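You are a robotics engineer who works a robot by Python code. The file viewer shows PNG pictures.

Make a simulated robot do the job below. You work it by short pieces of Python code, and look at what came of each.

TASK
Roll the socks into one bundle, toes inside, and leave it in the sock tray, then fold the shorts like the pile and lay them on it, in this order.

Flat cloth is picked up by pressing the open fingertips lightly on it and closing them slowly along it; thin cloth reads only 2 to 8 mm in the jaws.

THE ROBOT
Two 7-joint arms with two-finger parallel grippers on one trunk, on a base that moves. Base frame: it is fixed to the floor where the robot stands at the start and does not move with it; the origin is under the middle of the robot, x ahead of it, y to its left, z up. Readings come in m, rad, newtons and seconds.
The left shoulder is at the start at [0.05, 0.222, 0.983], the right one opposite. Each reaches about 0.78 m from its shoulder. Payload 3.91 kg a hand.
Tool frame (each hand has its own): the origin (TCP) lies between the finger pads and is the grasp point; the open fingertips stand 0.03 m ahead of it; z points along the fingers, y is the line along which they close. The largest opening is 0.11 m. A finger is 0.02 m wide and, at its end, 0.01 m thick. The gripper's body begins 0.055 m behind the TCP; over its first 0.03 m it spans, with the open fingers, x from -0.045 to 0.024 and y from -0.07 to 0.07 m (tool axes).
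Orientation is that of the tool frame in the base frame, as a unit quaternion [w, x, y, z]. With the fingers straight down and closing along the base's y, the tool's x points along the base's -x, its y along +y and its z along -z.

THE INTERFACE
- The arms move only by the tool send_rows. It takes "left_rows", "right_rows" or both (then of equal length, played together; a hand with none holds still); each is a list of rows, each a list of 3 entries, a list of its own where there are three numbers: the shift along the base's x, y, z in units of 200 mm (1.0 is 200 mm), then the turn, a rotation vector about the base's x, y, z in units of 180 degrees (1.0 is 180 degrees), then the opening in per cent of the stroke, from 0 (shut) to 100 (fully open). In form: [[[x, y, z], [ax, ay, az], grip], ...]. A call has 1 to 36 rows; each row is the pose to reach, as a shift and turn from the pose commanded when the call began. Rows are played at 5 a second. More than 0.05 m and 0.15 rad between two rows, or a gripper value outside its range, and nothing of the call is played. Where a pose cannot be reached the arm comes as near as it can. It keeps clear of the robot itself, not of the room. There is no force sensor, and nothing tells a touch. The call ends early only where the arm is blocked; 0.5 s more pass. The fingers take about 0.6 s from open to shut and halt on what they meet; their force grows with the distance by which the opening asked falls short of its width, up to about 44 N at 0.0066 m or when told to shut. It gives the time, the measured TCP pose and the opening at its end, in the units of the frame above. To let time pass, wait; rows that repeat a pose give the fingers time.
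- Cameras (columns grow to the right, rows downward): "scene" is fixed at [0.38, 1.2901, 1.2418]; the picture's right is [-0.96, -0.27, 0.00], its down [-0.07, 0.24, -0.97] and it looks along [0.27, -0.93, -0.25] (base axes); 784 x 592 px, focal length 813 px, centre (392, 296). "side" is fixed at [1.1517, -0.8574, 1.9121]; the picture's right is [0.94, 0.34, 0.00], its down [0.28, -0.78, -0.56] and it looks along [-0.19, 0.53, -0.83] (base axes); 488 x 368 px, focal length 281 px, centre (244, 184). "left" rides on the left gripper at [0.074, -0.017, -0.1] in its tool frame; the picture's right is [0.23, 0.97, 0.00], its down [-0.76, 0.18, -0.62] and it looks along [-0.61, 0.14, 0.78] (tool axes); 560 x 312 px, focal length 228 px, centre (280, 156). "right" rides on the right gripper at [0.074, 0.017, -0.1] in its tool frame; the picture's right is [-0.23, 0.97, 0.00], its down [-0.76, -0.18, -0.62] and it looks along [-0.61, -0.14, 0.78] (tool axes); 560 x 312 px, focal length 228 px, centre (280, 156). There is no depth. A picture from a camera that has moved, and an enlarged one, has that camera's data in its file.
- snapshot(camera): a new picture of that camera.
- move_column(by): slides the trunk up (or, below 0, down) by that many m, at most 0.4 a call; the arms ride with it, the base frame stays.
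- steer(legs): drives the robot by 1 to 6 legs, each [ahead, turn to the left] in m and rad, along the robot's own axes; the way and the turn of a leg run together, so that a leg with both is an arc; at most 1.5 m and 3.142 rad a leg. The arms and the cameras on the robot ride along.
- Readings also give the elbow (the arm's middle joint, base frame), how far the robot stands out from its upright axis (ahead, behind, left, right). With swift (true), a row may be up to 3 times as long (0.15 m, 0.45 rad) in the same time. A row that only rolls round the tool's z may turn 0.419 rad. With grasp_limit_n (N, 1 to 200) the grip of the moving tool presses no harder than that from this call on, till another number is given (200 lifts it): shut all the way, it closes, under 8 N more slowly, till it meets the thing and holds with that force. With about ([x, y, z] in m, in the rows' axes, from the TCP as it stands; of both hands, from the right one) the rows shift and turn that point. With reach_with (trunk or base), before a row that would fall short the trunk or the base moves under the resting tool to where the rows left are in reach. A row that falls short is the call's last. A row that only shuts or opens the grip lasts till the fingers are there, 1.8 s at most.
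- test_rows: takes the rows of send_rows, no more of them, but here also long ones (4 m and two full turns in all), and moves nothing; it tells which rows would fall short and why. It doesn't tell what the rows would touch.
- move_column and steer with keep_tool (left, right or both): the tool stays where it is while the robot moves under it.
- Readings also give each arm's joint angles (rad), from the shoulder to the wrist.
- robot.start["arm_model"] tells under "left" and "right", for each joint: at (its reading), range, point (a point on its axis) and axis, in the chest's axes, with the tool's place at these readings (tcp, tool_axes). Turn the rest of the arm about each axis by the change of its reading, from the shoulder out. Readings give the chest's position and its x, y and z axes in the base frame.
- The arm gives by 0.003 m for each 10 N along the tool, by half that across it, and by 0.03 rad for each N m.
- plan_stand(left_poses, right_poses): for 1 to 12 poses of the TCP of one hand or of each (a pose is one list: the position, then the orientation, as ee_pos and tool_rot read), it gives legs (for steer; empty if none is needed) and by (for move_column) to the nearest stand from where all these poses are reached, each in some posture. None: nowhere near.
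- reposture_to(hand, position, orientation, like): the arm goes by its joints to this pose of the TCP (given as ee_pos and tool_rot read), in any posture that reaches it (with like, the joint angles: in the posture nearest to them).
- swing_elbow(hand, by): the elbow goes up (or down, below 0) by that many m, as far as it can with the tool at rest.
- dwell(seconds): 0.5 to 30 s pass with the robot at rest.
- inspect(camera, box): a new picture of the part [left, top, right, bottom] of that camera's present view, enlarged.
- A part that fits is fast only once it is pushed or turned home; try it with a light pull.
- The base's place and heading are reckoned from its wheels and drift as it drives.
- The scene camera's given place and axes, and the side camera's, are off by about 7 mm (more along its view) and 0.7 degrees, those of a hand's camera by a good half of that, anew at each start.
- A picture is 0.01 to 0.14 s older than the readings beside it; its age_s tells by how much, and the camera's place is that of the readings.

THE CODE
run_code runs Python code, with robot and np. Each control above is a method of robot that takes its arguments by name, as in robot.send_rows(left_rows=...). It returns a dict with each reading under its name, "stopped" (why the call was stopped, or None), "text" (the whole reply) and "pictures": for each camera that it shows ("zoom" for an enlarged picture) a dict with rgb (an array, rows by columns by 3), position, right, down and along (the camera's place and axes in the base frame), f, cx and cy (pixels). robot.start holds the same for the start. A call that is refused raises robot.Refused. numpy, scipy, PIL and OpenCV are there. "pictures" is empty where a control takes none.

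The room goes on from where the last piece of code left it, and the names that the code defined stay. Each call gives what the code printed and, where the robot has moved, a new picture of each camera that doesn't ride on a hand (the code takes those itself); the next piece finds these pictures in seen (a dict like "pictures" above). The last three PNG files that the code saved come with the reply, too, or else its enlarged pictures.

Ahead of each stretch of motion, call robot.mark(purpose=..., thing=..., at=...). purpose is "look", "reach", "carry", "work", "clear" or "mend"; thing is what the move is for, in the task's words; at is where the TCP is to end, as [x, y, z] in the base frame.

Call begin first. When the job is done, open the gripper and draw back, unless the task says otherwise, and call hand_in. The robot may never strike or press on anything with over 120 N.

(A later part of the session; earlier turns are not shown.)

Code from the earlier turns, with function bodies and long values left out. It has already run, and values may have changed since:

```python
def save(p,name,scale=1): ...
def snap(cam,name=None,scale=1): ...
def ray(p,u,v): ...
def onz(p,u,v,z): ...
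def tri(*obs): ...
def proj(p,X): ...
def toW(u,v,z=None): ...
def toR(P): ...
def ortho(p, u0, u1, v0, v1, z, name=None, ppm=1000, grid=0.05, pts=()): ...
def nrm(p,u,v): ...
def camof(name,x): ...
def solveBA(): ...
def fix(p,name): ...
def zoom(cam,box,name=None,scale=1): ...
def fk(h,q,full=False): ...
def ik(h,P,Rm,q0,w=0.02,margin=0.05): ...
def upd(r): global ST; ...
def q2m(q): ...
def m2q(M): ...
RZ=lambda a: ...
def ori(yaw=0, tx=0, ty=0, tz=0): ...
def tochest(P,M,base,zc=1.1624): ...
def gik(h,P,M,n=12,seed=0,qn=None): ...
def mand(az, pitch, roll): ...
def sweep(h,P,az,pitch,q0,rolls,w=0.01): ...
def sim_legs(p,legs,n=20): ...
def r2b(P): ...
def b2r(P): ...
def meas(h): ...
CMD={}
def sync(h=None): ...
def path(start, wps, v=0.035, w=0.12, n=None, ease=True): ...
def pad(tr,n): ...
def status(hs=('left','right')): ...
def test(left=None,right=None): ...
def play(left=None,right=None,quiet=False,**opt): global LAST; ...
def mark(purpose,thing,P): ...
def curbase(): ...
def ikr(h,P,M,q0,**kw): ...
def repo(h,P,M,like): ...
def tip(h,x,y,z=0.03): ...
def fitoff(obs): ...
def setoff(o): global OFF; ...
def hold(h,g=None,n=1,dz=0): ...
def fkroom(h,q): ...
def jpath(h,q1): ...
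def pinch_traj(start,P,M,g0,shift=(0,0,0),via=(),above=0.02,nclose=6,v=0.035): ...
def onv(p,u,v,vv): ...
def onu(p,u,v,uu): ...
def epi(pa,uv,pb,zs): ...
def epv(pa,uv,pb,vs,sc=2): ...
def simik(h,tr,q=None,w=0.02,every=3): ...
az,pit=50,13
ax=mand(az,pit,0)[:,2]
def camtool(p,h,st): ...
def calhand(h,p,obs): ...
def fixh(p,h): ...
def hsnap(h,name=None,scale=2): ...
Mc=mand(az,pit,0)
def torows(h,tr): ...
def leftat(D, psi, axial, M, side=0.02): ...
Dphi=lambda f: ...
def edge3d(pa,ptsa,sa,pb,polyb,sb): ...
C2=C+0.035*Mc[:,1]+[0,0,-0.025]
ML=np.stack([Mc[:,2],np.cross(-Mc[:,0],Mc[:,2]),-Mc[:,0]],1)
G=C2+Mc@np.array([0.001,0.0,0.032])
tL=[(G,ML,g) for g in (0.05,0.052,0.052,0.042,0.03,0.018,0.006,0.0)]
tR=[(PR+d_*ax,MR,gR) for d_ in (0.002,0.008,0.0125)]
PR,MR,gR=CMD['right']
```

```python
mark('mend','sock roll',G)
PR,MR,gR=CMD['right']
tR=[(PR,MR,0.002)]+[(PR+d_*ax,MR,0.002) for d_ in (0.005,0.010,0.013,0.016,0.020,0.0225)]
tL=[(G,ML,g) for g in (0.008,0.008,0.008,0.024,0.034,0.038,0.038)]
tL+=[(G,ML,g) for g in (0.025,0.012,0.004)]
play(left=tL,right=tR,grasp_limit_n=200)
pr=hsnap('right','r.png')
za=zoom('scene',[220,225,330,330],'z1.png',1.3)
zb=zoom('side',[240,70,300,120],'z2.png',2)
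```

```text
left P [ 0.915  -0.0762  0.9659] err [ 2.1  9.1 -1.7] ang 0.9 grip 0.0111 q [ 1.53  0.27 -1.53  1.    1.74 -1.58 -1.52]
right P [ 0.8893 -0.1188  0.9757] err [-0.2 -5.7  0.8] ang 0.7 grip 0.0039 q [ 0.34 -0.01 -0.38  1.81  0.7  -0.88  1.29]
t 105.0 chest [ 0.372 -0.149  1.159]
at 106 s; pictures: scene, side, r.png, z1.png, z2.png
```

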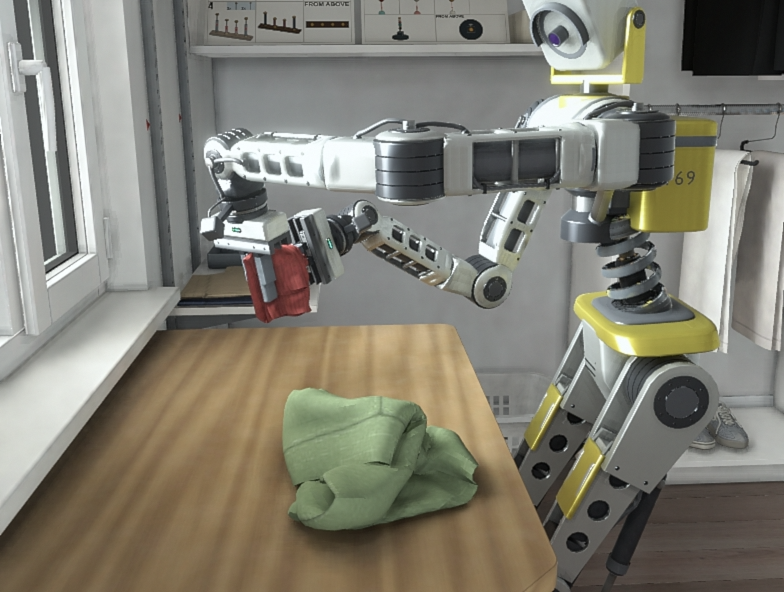

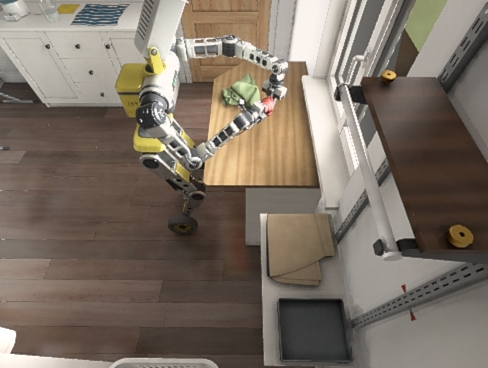

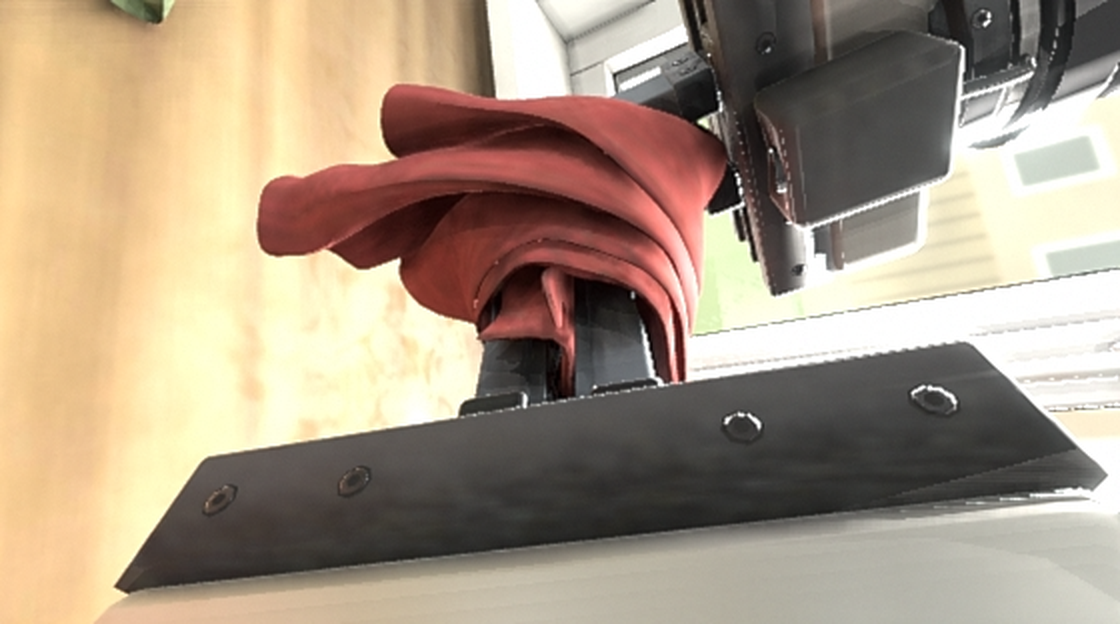

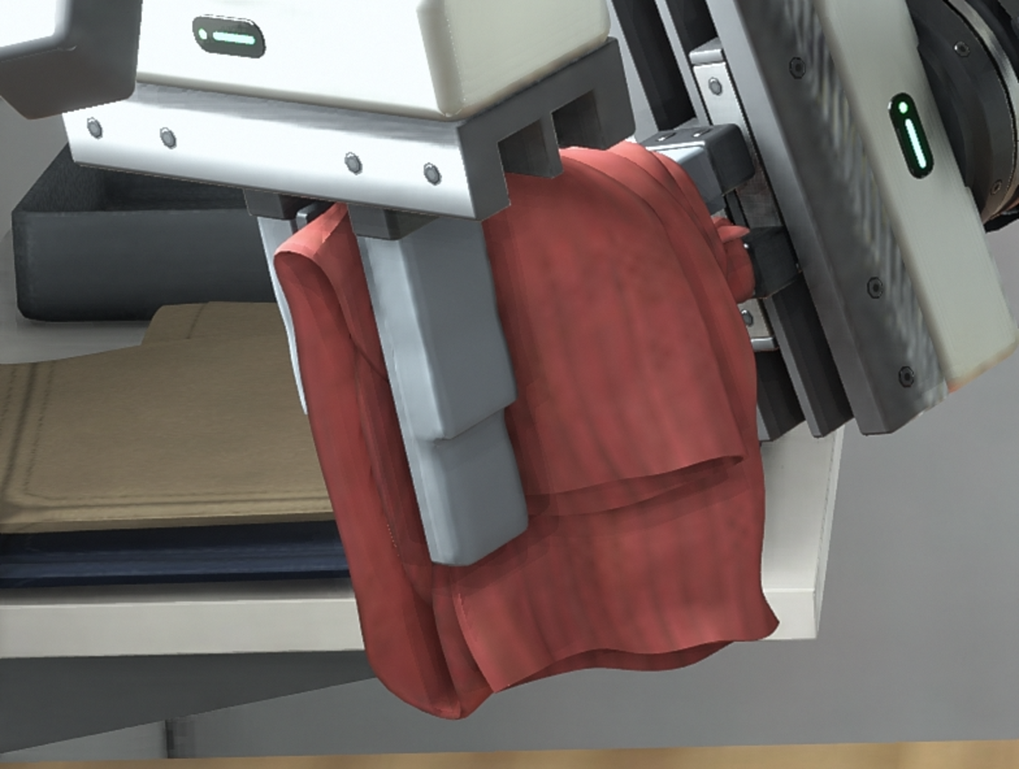

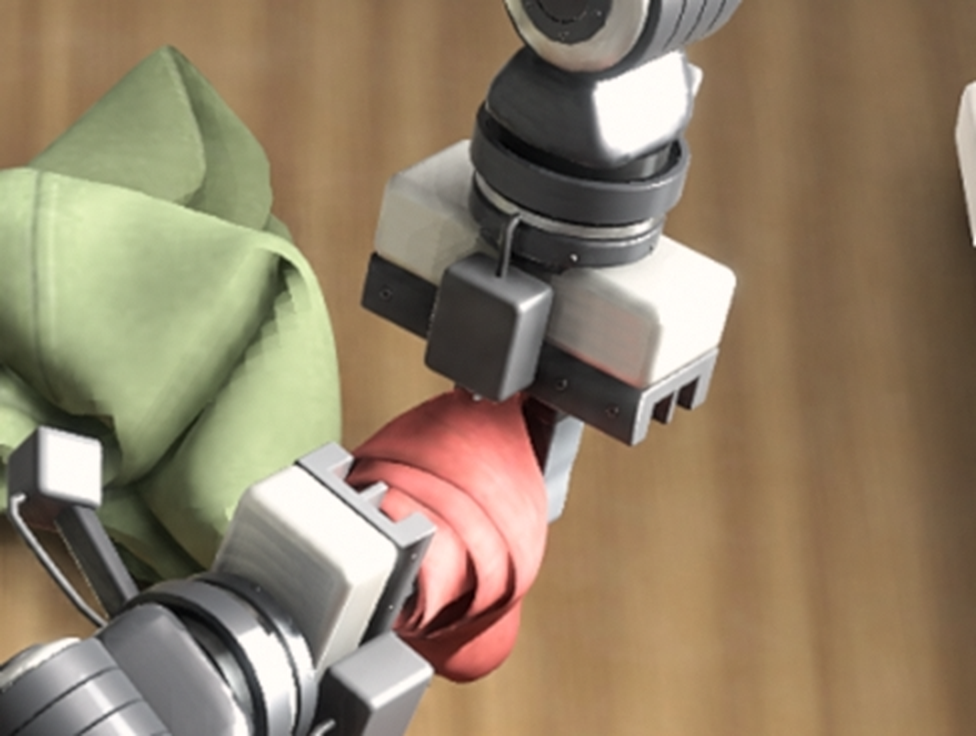

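```python
PR,MR,gR=CMD['right']
mark('clear','sock roll',PR-0.11*ax)
tR=[(PR-d_*ax,MR,0.011) for d_ in (0.008,0.014,0.022,0.032)]
play(right=tR); status(('left',))
pr=hsnap('right','r.png')
za=zoom('scene',[220,215,350,330],'z1.png',1.3)
zb=zoom('side',[240,70,300,120],'z2.png',2)
```

```text
right P [ 0.8691 -0.1367  0.9827] err [-0.4  0.3  0.6] ang 0.2 grip 0.0112 q [ 0.29  0.04 -0.36  1.92  0.72 -0.94  1.32]
t 107.1 chest [ 0.372 -0.149  1.159]
left P [ 0.9129 -0.0848  0.9677] err [0.1 0.5 0.1] ang 0.3 grip 0.0088 q [ 1.53  0.26 -1.52  1.01  1.75 -1.58 -1.52]
t 107.1 chest [ 0.372 -0.149  1.159]
at 108 s; pictures: scene, side, r.png, z1.png, z2.png
```

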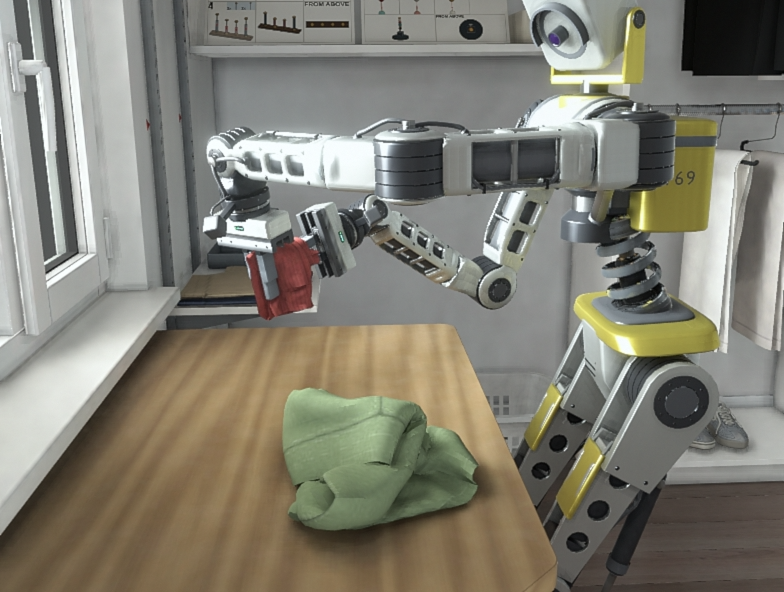

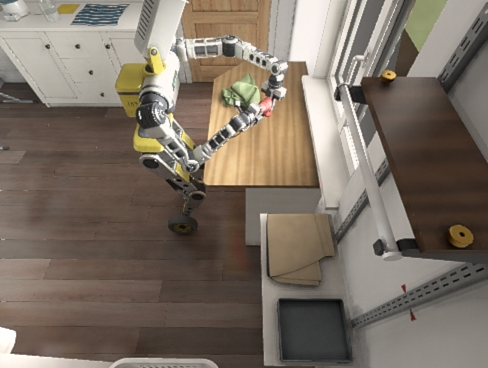

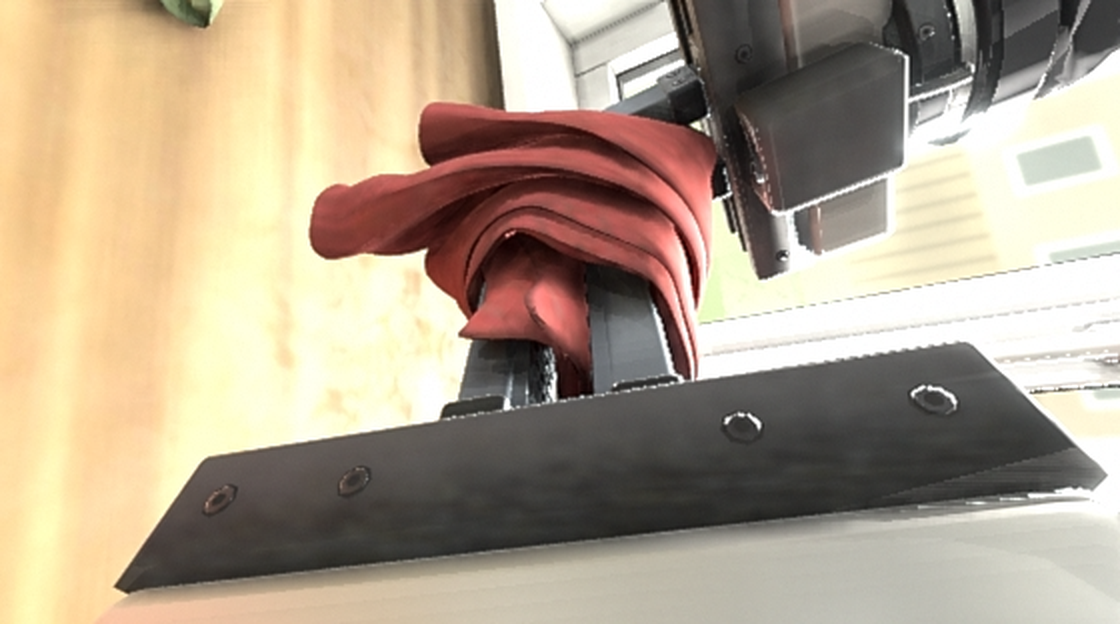

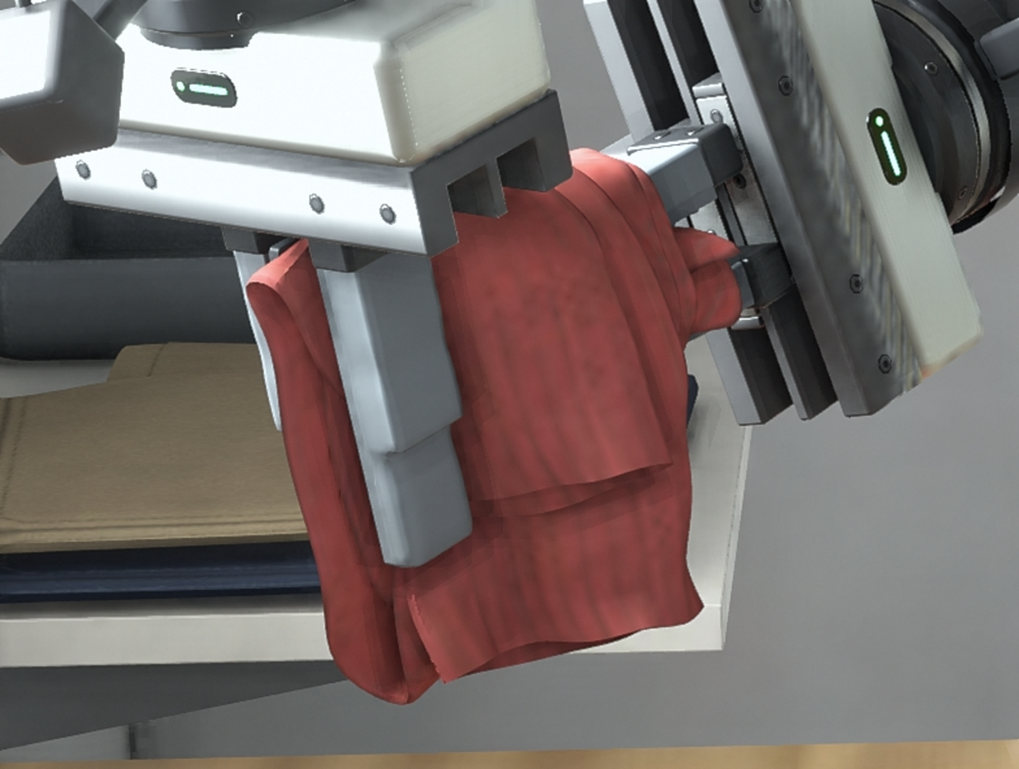

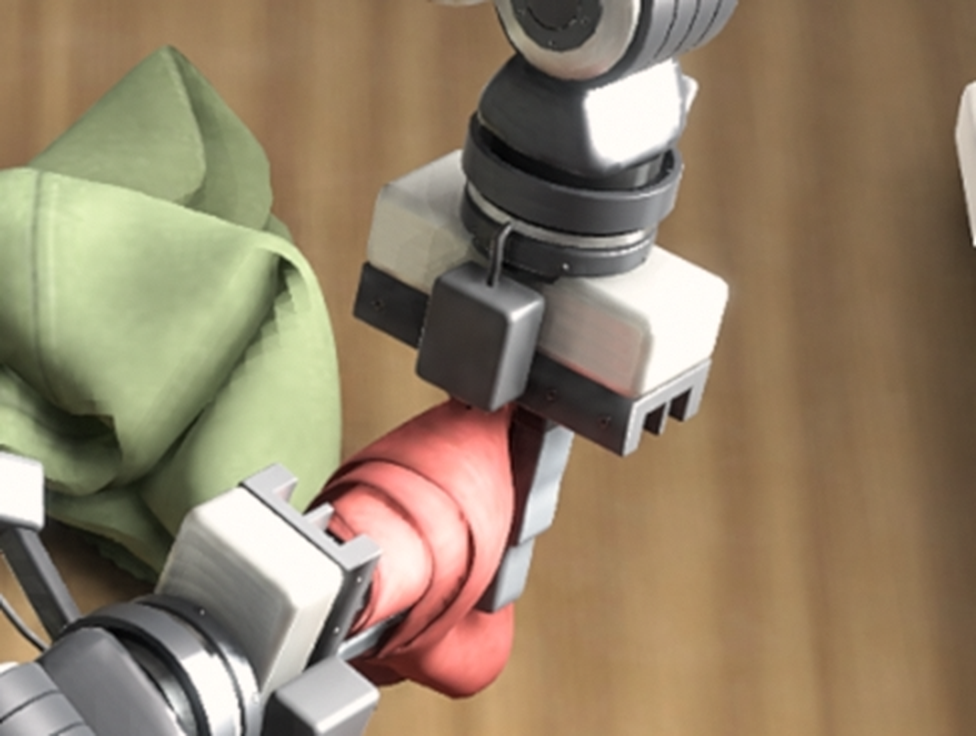

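```python
PR,MR,gR=CMD['right']
mark('mend','sock roll core',PR+0.012*ax)
tR=[(PR+d_*ax,mand(az,pit,-540+f),g) for d_,f,g in [(0.002,460,0.004),(0.006,453,0.003),(0.010,446,0.003),(0.012,438,0.003),(0.012,424,0.003),(0.012,410,0.003),(0.012,400,0.0075)]]
play(right=tR); status(('left',))
pr=hsnap('right','r.png')
za=zoom('scene',[220,215,350,330],'z1.png',1.3)
zb=zoom('side',[240,70,300,120],'z2.png',2)
```

```text
right P [ 0.8769 -0.1288  0.9791] err [-0.1 -0.8 -0.3] ang 0.2 grip 0.0077 q [ 0.47  0.32 -0.67  1.86  0.7  -0.66  0.58]
t 109.9 chest [ 0.371 -0.148  1.164]
left P [ 0.9121 -0.0847  0.9674] err [-0.8  0.6 -0.2] ang 0.4 grip 0.0088 q [ 1.53  0.27 -1.52  1.01  1.74 -1.57 -1.52]
t 109.9 chest [ 0.371 -0.148  1.164]
at 110 s; pictures: scene, side, r.png, z1.png, z2.png
```

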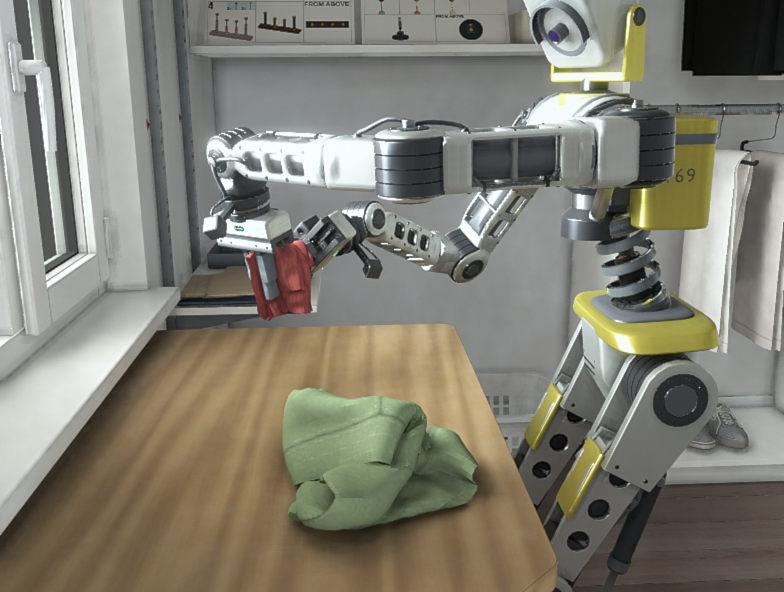

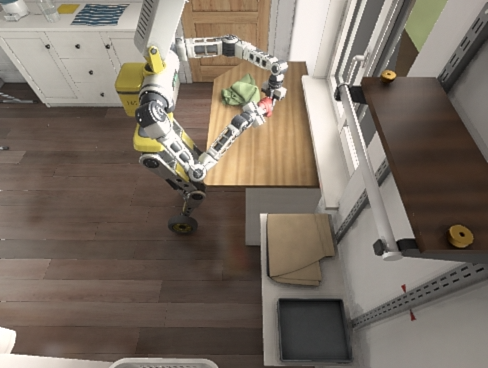

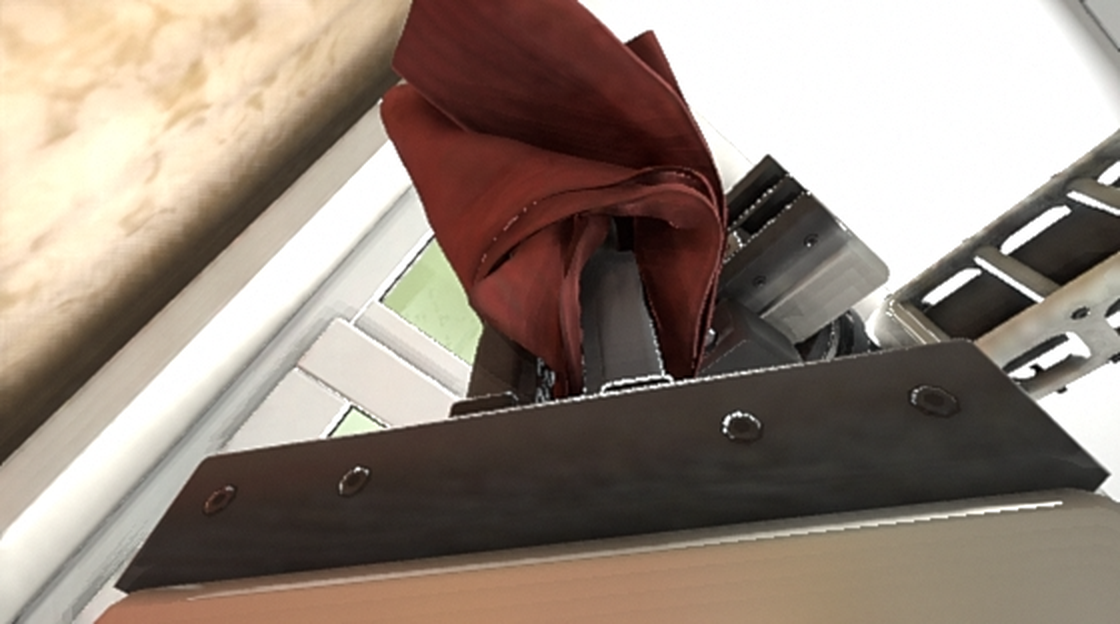

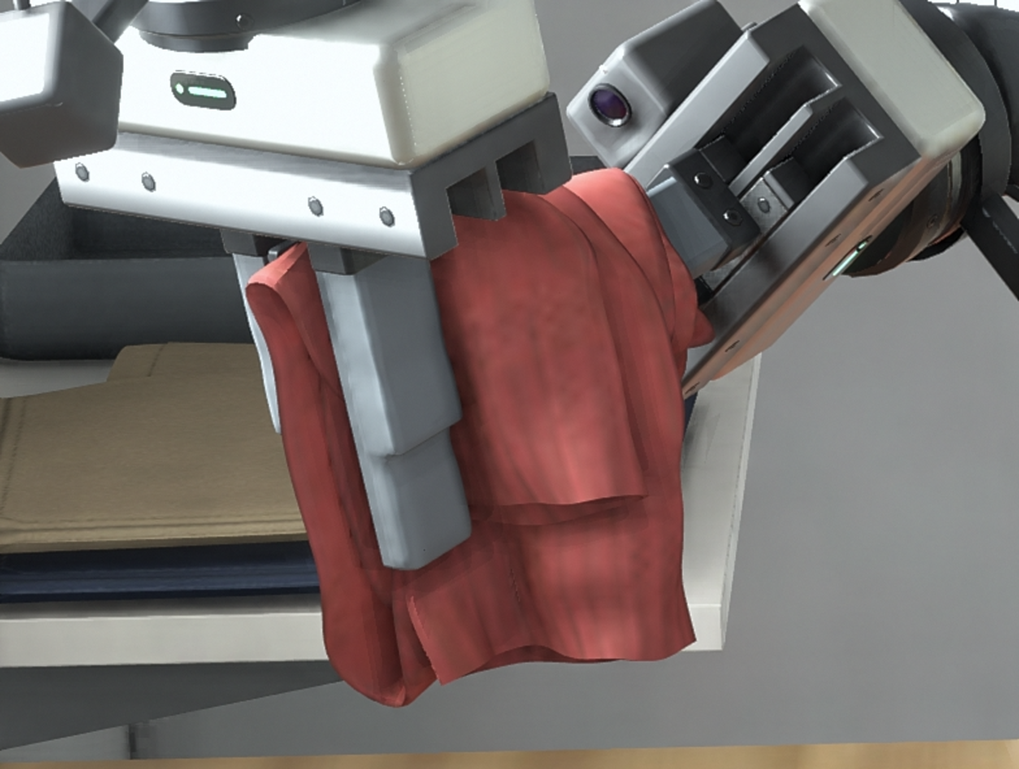

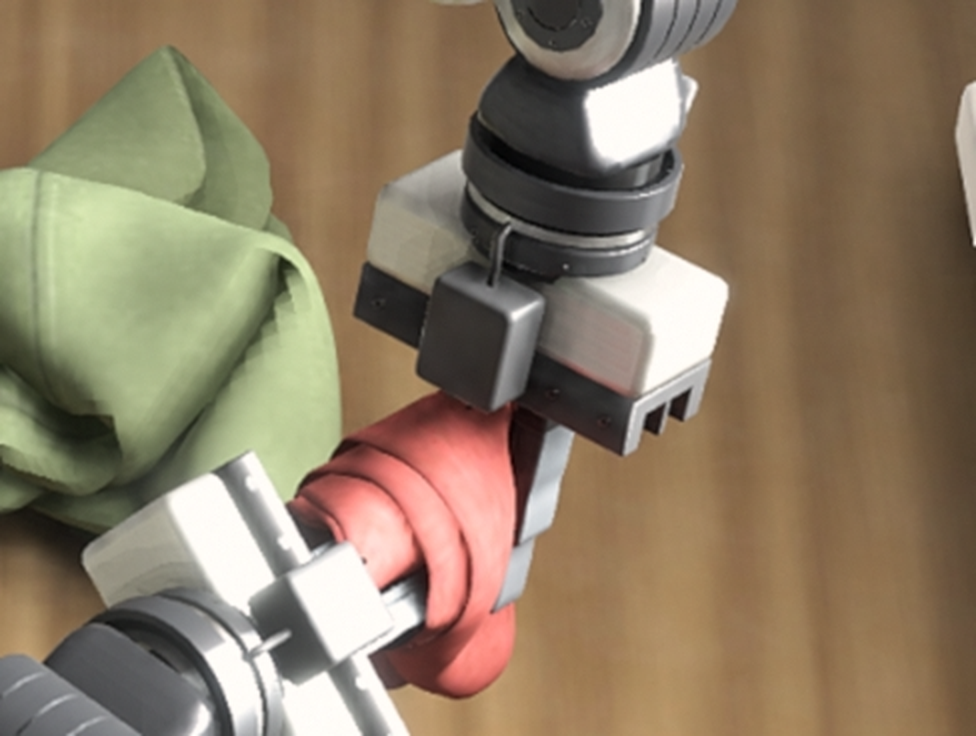

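```python
PR,MR,gR=CMD['right']
mark('clear','sock roll',PR-0.10*ax)
tR=[(PR-d_*ax,mand(az,pit,-540+f),0.011) for d_,f in [(0.0,400),(0.008,400),(0.018,400),(0.026,400)]]
play(right=tR); status(('left',))
pr=hsnap('right','r.png')
za=zoom('scene',[220,215,350,330],'z1.png',1.3)
zb=zoom('side',[240,70,300,120],'z2.png',2)
```

```text
right P [ 0.8613 -0.1479  0.9838] err [ 0.6 -0.5 -1.4] ang 0.2 grip 0.0107 q [ 0.43  0.38 -0.64  1.96  0.72 -0.69  0.6 ]
t 111.2 chest [ 0.371 -0.148  1.164]
left P [ 0.9124 -0.0848  0.9678] err [-0.5  0.5  0.2] ang 0.4 grip 0.0087 q [ 1.53  0.26 -1.52  1.    1.74 -1.57 -1.52]
t 111.2 chest [ 0.371 -0.148  1.164]
at 111 s; pictures: scene, side, r.png, z1.png, z2.png
```

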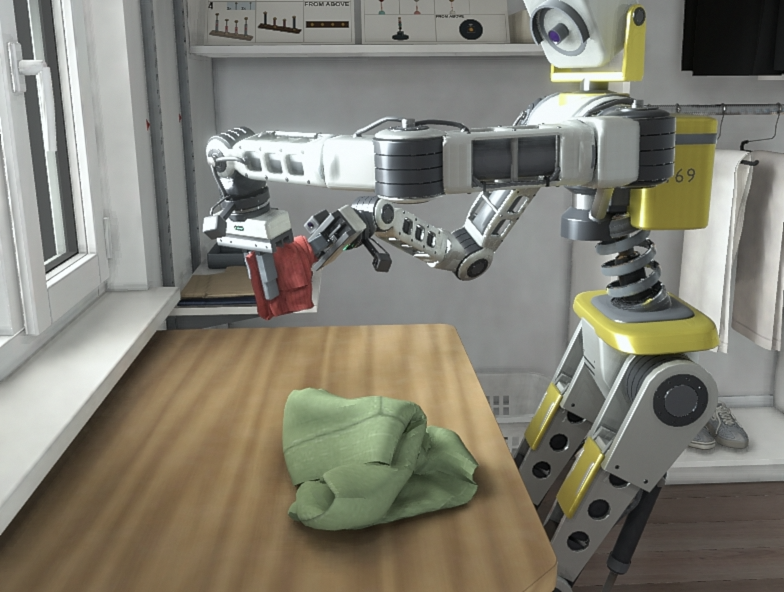

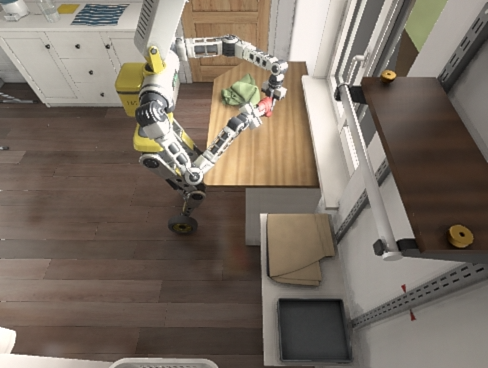

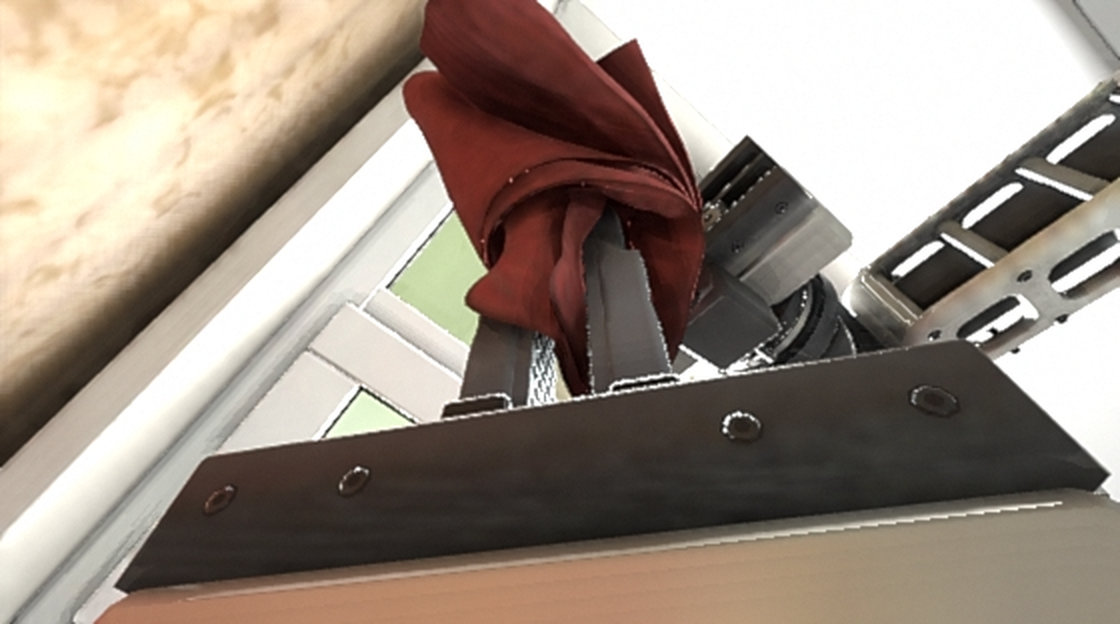

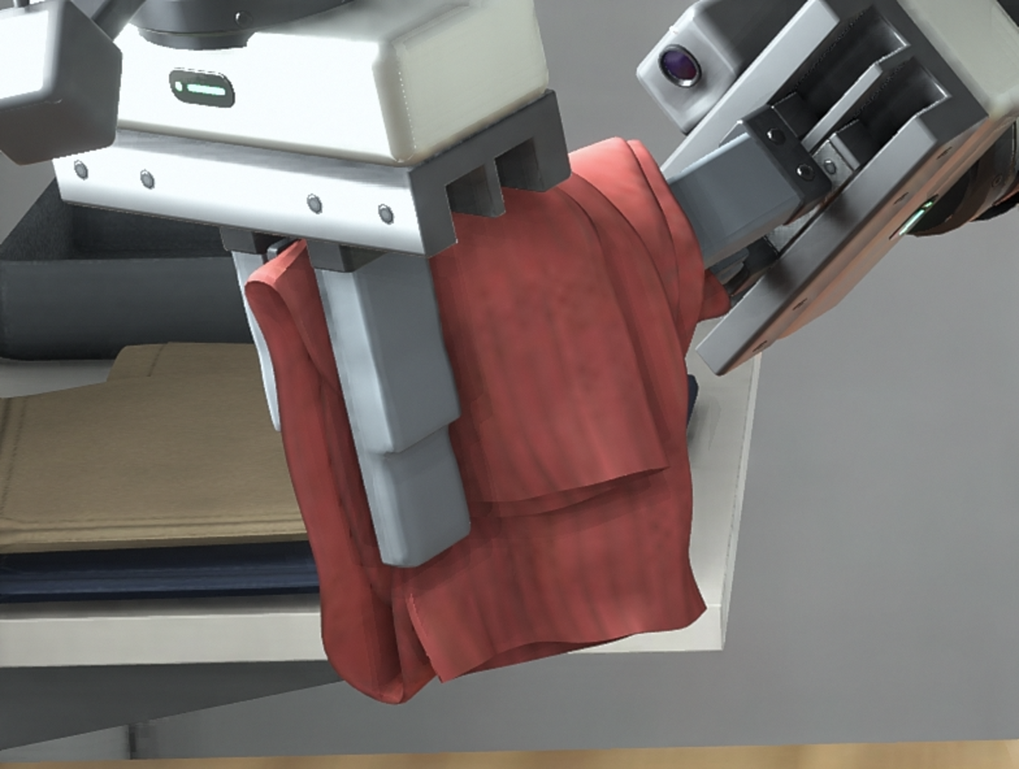

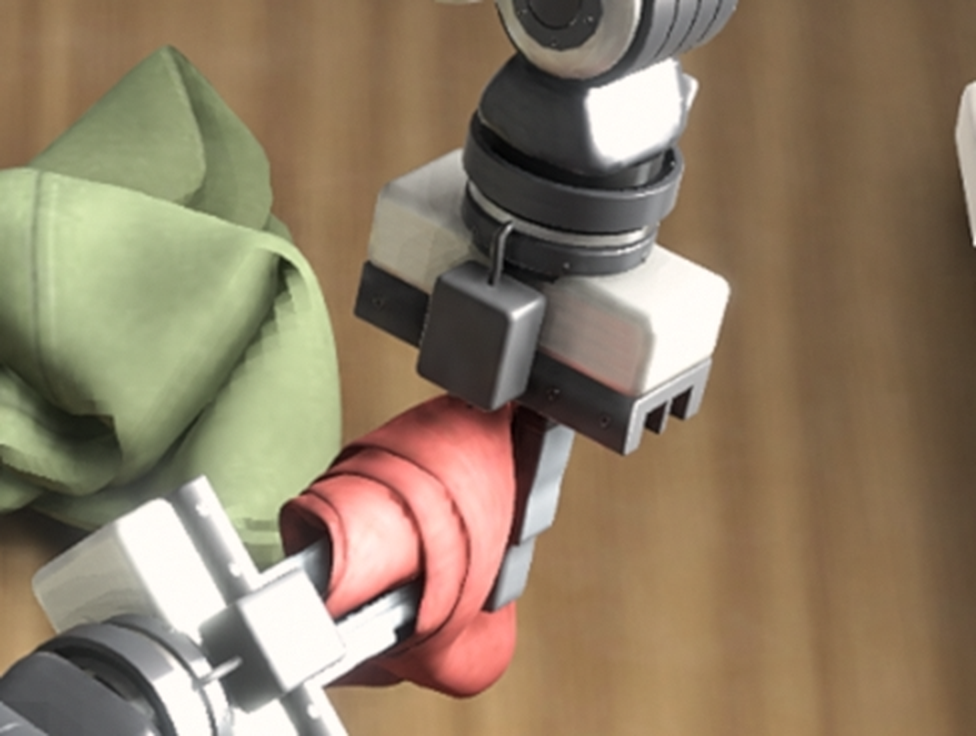

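```python
PR,MR,gR=CMD['right']
mark('clear','sock roll',PR-0.024*ax)
tR=[(PR-d_*ax,MR,0.011) for d_ in (0.007,0.016,0.024)]
play(right=tR)
pr=hsnap('right','r.png')
za=zoom('scene',[220,205,360,330],'z1.png',1.3)
zb=zoom('side',[235,72,295,122],'z2.png',2)
```

```text
right P [ 0.8453 -0.1657  0.9907] err [-0.4 -0.3  0.1] ang 0.2 grip 0.0107 q [ 0.39  0.44 -0.61  2.04  0.74 -0.7   0.62]
t 112.3 chest [ 0.371 -0.148  1.164]
at 113 s; pictures: scene, side, r.png, z1.png, z2.png
```

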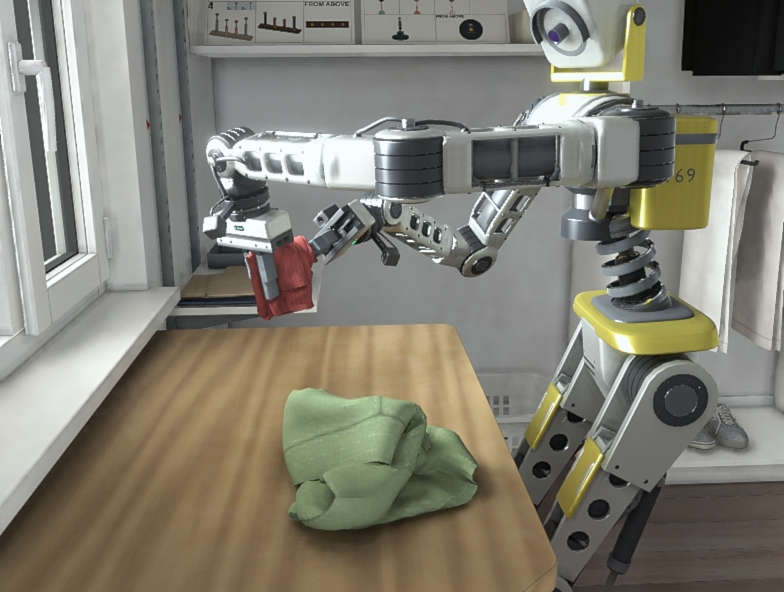

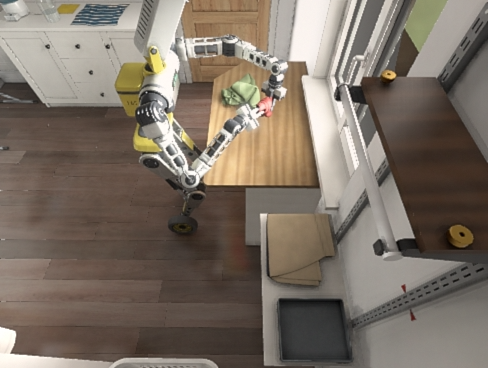

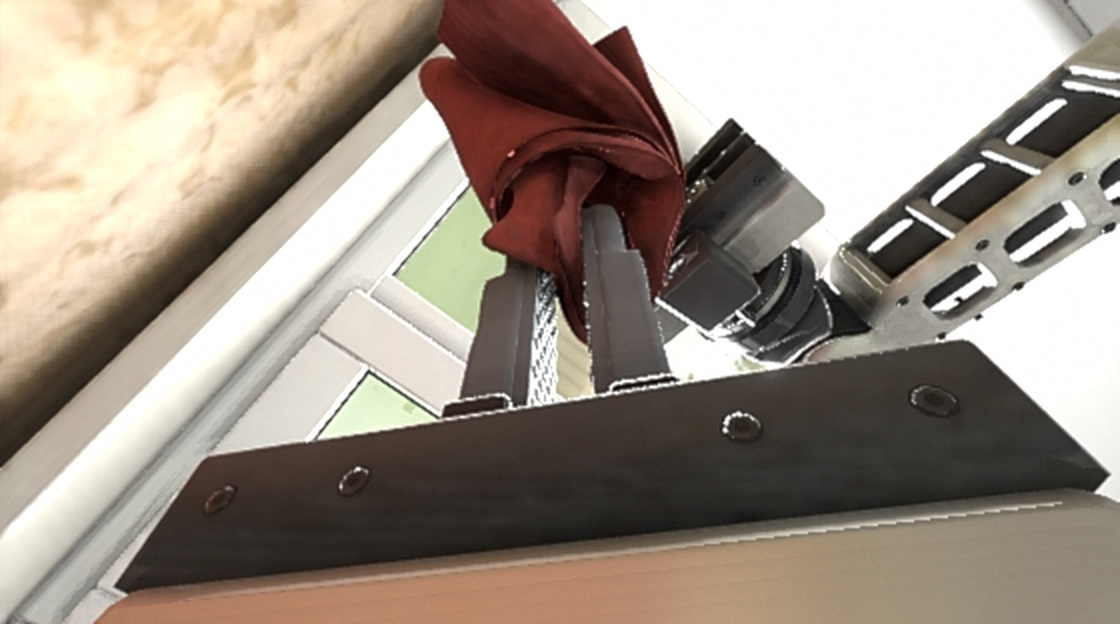

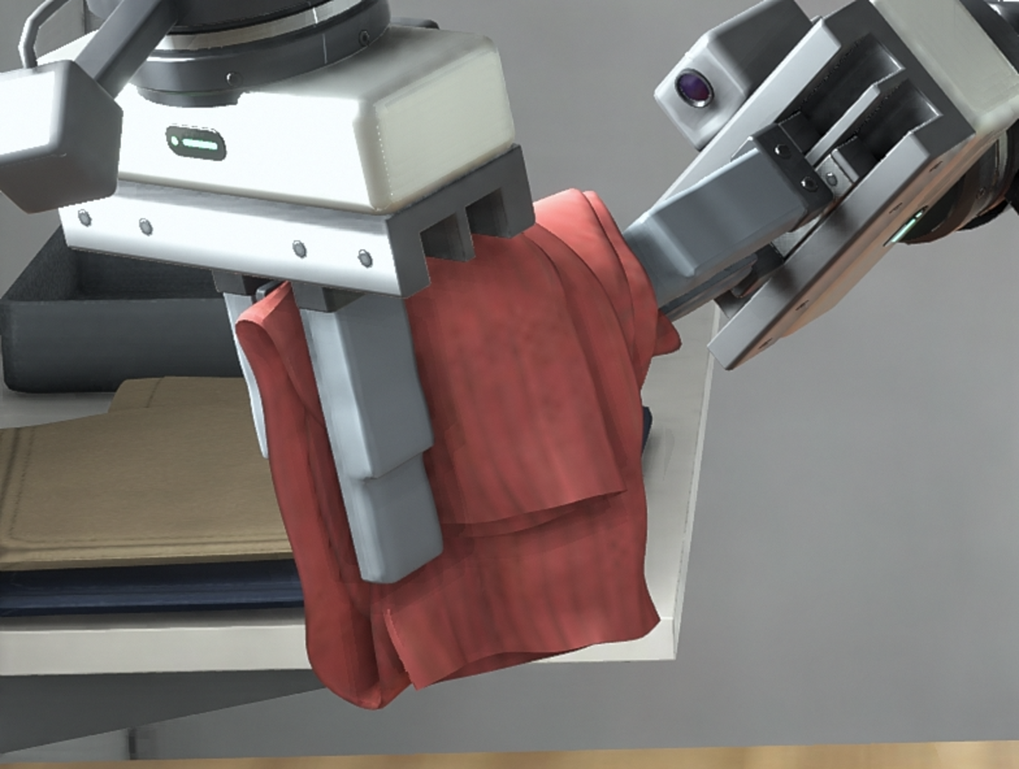

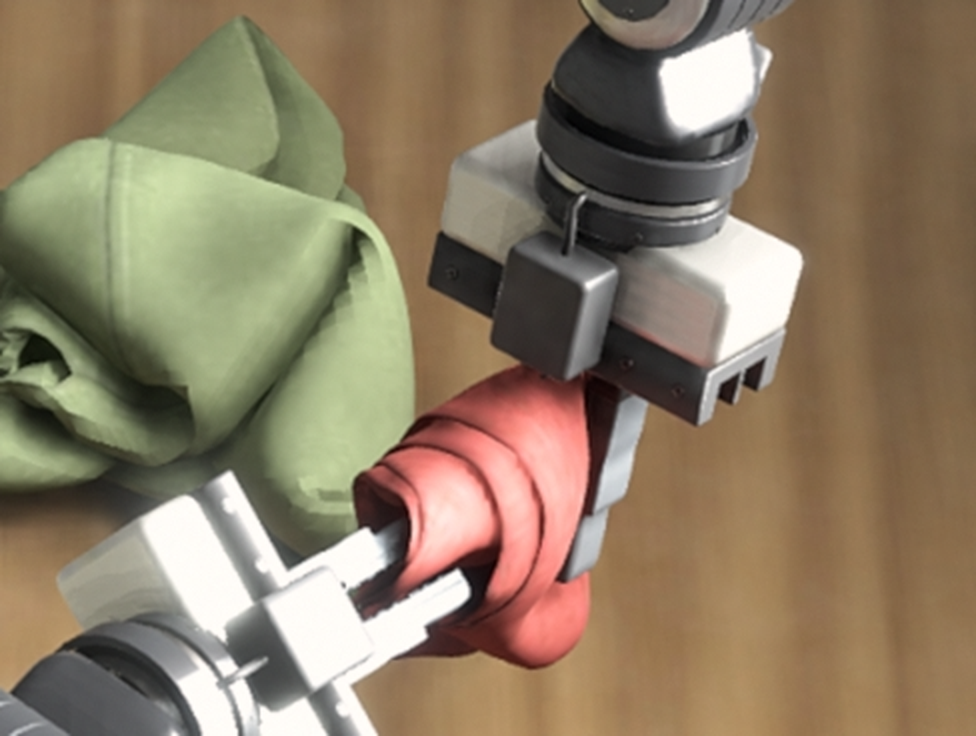

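```python
PR,MR,gR=CMD['right']
mark('work','socks: tuck the toes in',PR+0.036*ax)
tR=[(PR,MR,0.002)]+[(PR+d_*ax,mand(az,pit,-540+f),0.002) for d_,f in [(0.006,403),(0.014,409),(0.023,416),(0.031,423),(0.036,428)]]
play(right=tR)
pr=hsnap('right','r.png')
za=zoom('scene',[220,205,360,330],'z1.png',1.3)
zb=zoom('side',[235,72,295,122],'z2.png',2)
```

```text
right P [ 0.8682 -0.1389  0.9823] err [-0.  -0.4 -0.3] ang 0.1 grip 0.0037 q [ 0.36  0.22 -0.52  1.92  0.74 -0.78  0.91]
t 115.1 chest [ 0.371 -0.148  1.164]
at 115 s; pictures: scene, side, r.png, z1.png, z2.png
```

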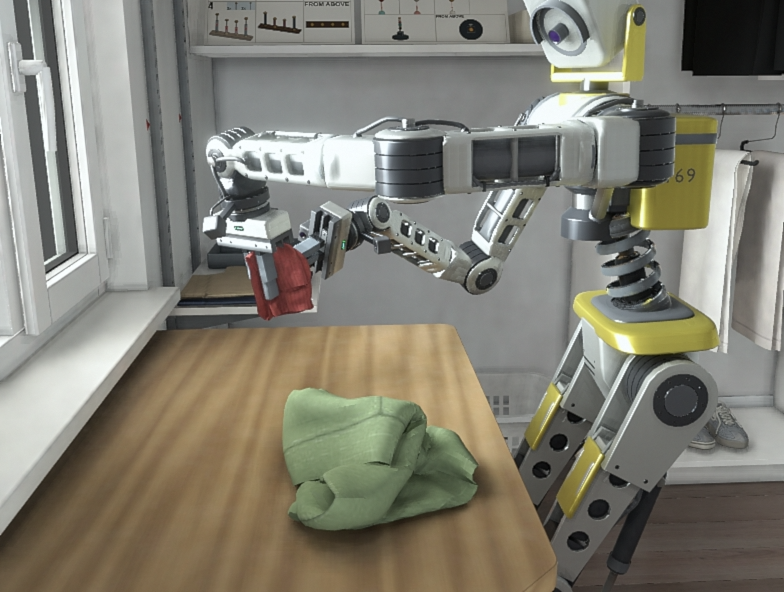

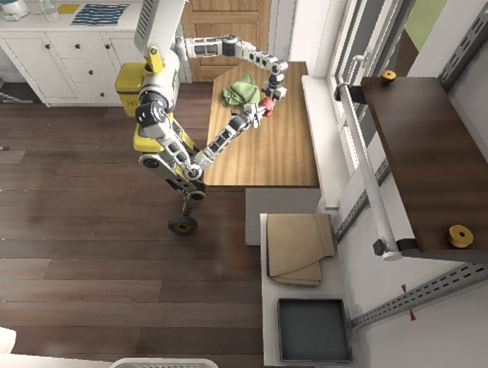

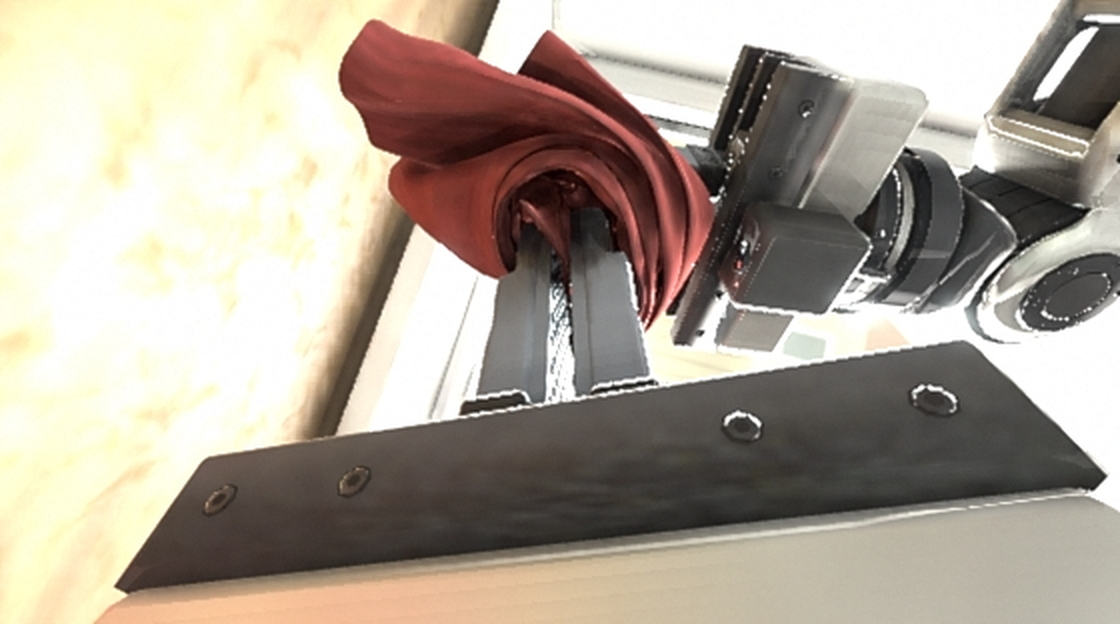

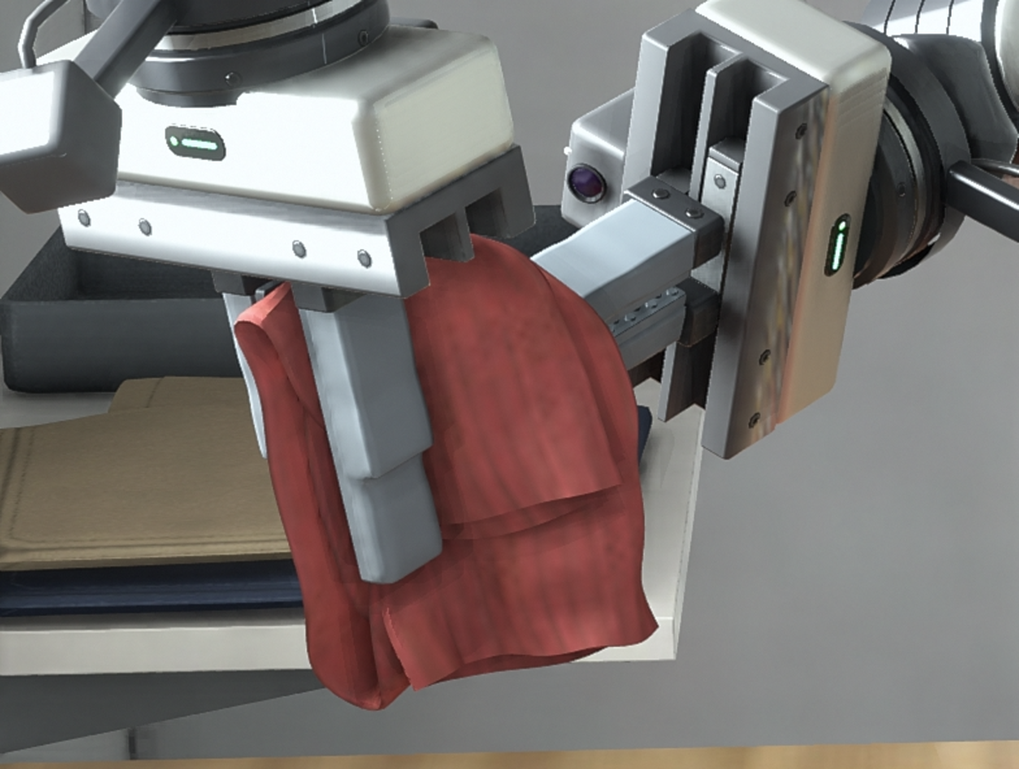

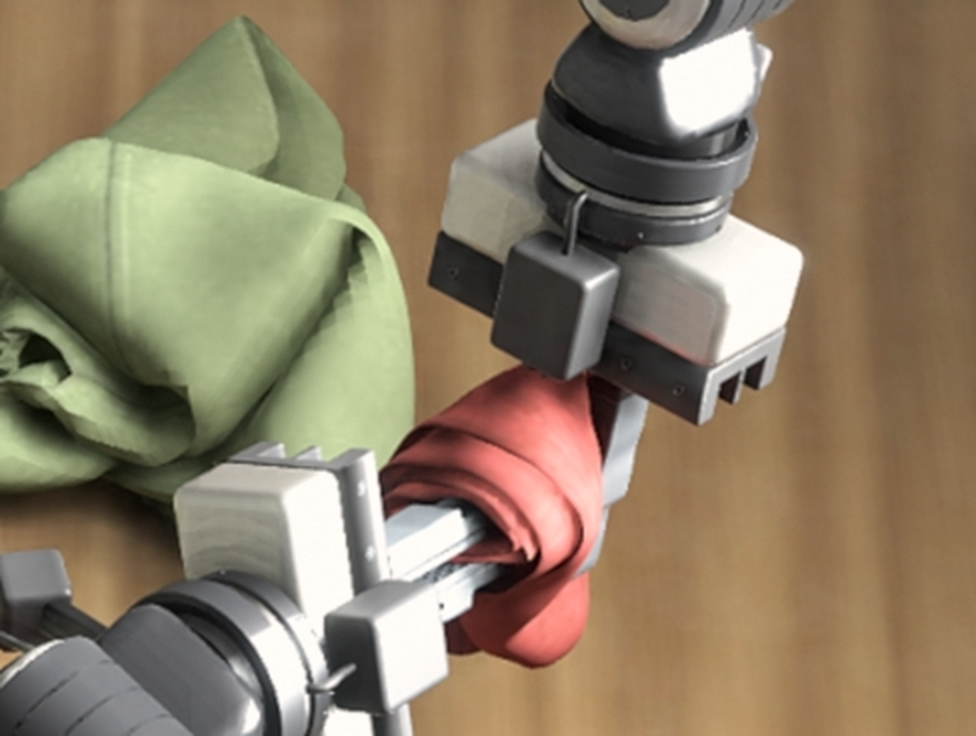

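```python
PR,MR,gR=CMD['right']
mark('work','socks: tighten the roll',PR)
fs=[434,446,460,474,488,502,516,528,536]
tR=[(PR+[0,0,-0.0006*i],mand(az,pit,-540+f),0.002) for i,f in enumerate(fs)]
tL=[(G,ML,0.017)]*len(fs)
r=test(left=tL,right=tR)
if 'every row' in r['text']:
    play(left=tL,right=tR)
    pr=hsnap('right','r.png')
    za=zoom('scene',[220,205,360,330],'z1.png',1.3)
    zb=zoom('side',[235,72,295,122],'z2.png',2)
```

```text
every row is in reach
left P [ 0.9125 -0.0844  0.9675] err [-0.3  0.9 -0.1] ang 0.3 grip 0.0169 q [ 1.52  0.27 -1.52  1.    1.75 -1.57 -1.52]
right P [ 0.8682 -0.1383  0.9768] err [-0.   0.2 -1. ] ang 0.3 grip 0.0037 q [ 0.23 -0.09 -0.26  1.91  0.72 -1.01  2.44]
t 117.6 chest [ 0.371 -0.148  1.164]
at 118 s; pictures: scene, side, r.png, z1.png, z2.png
```

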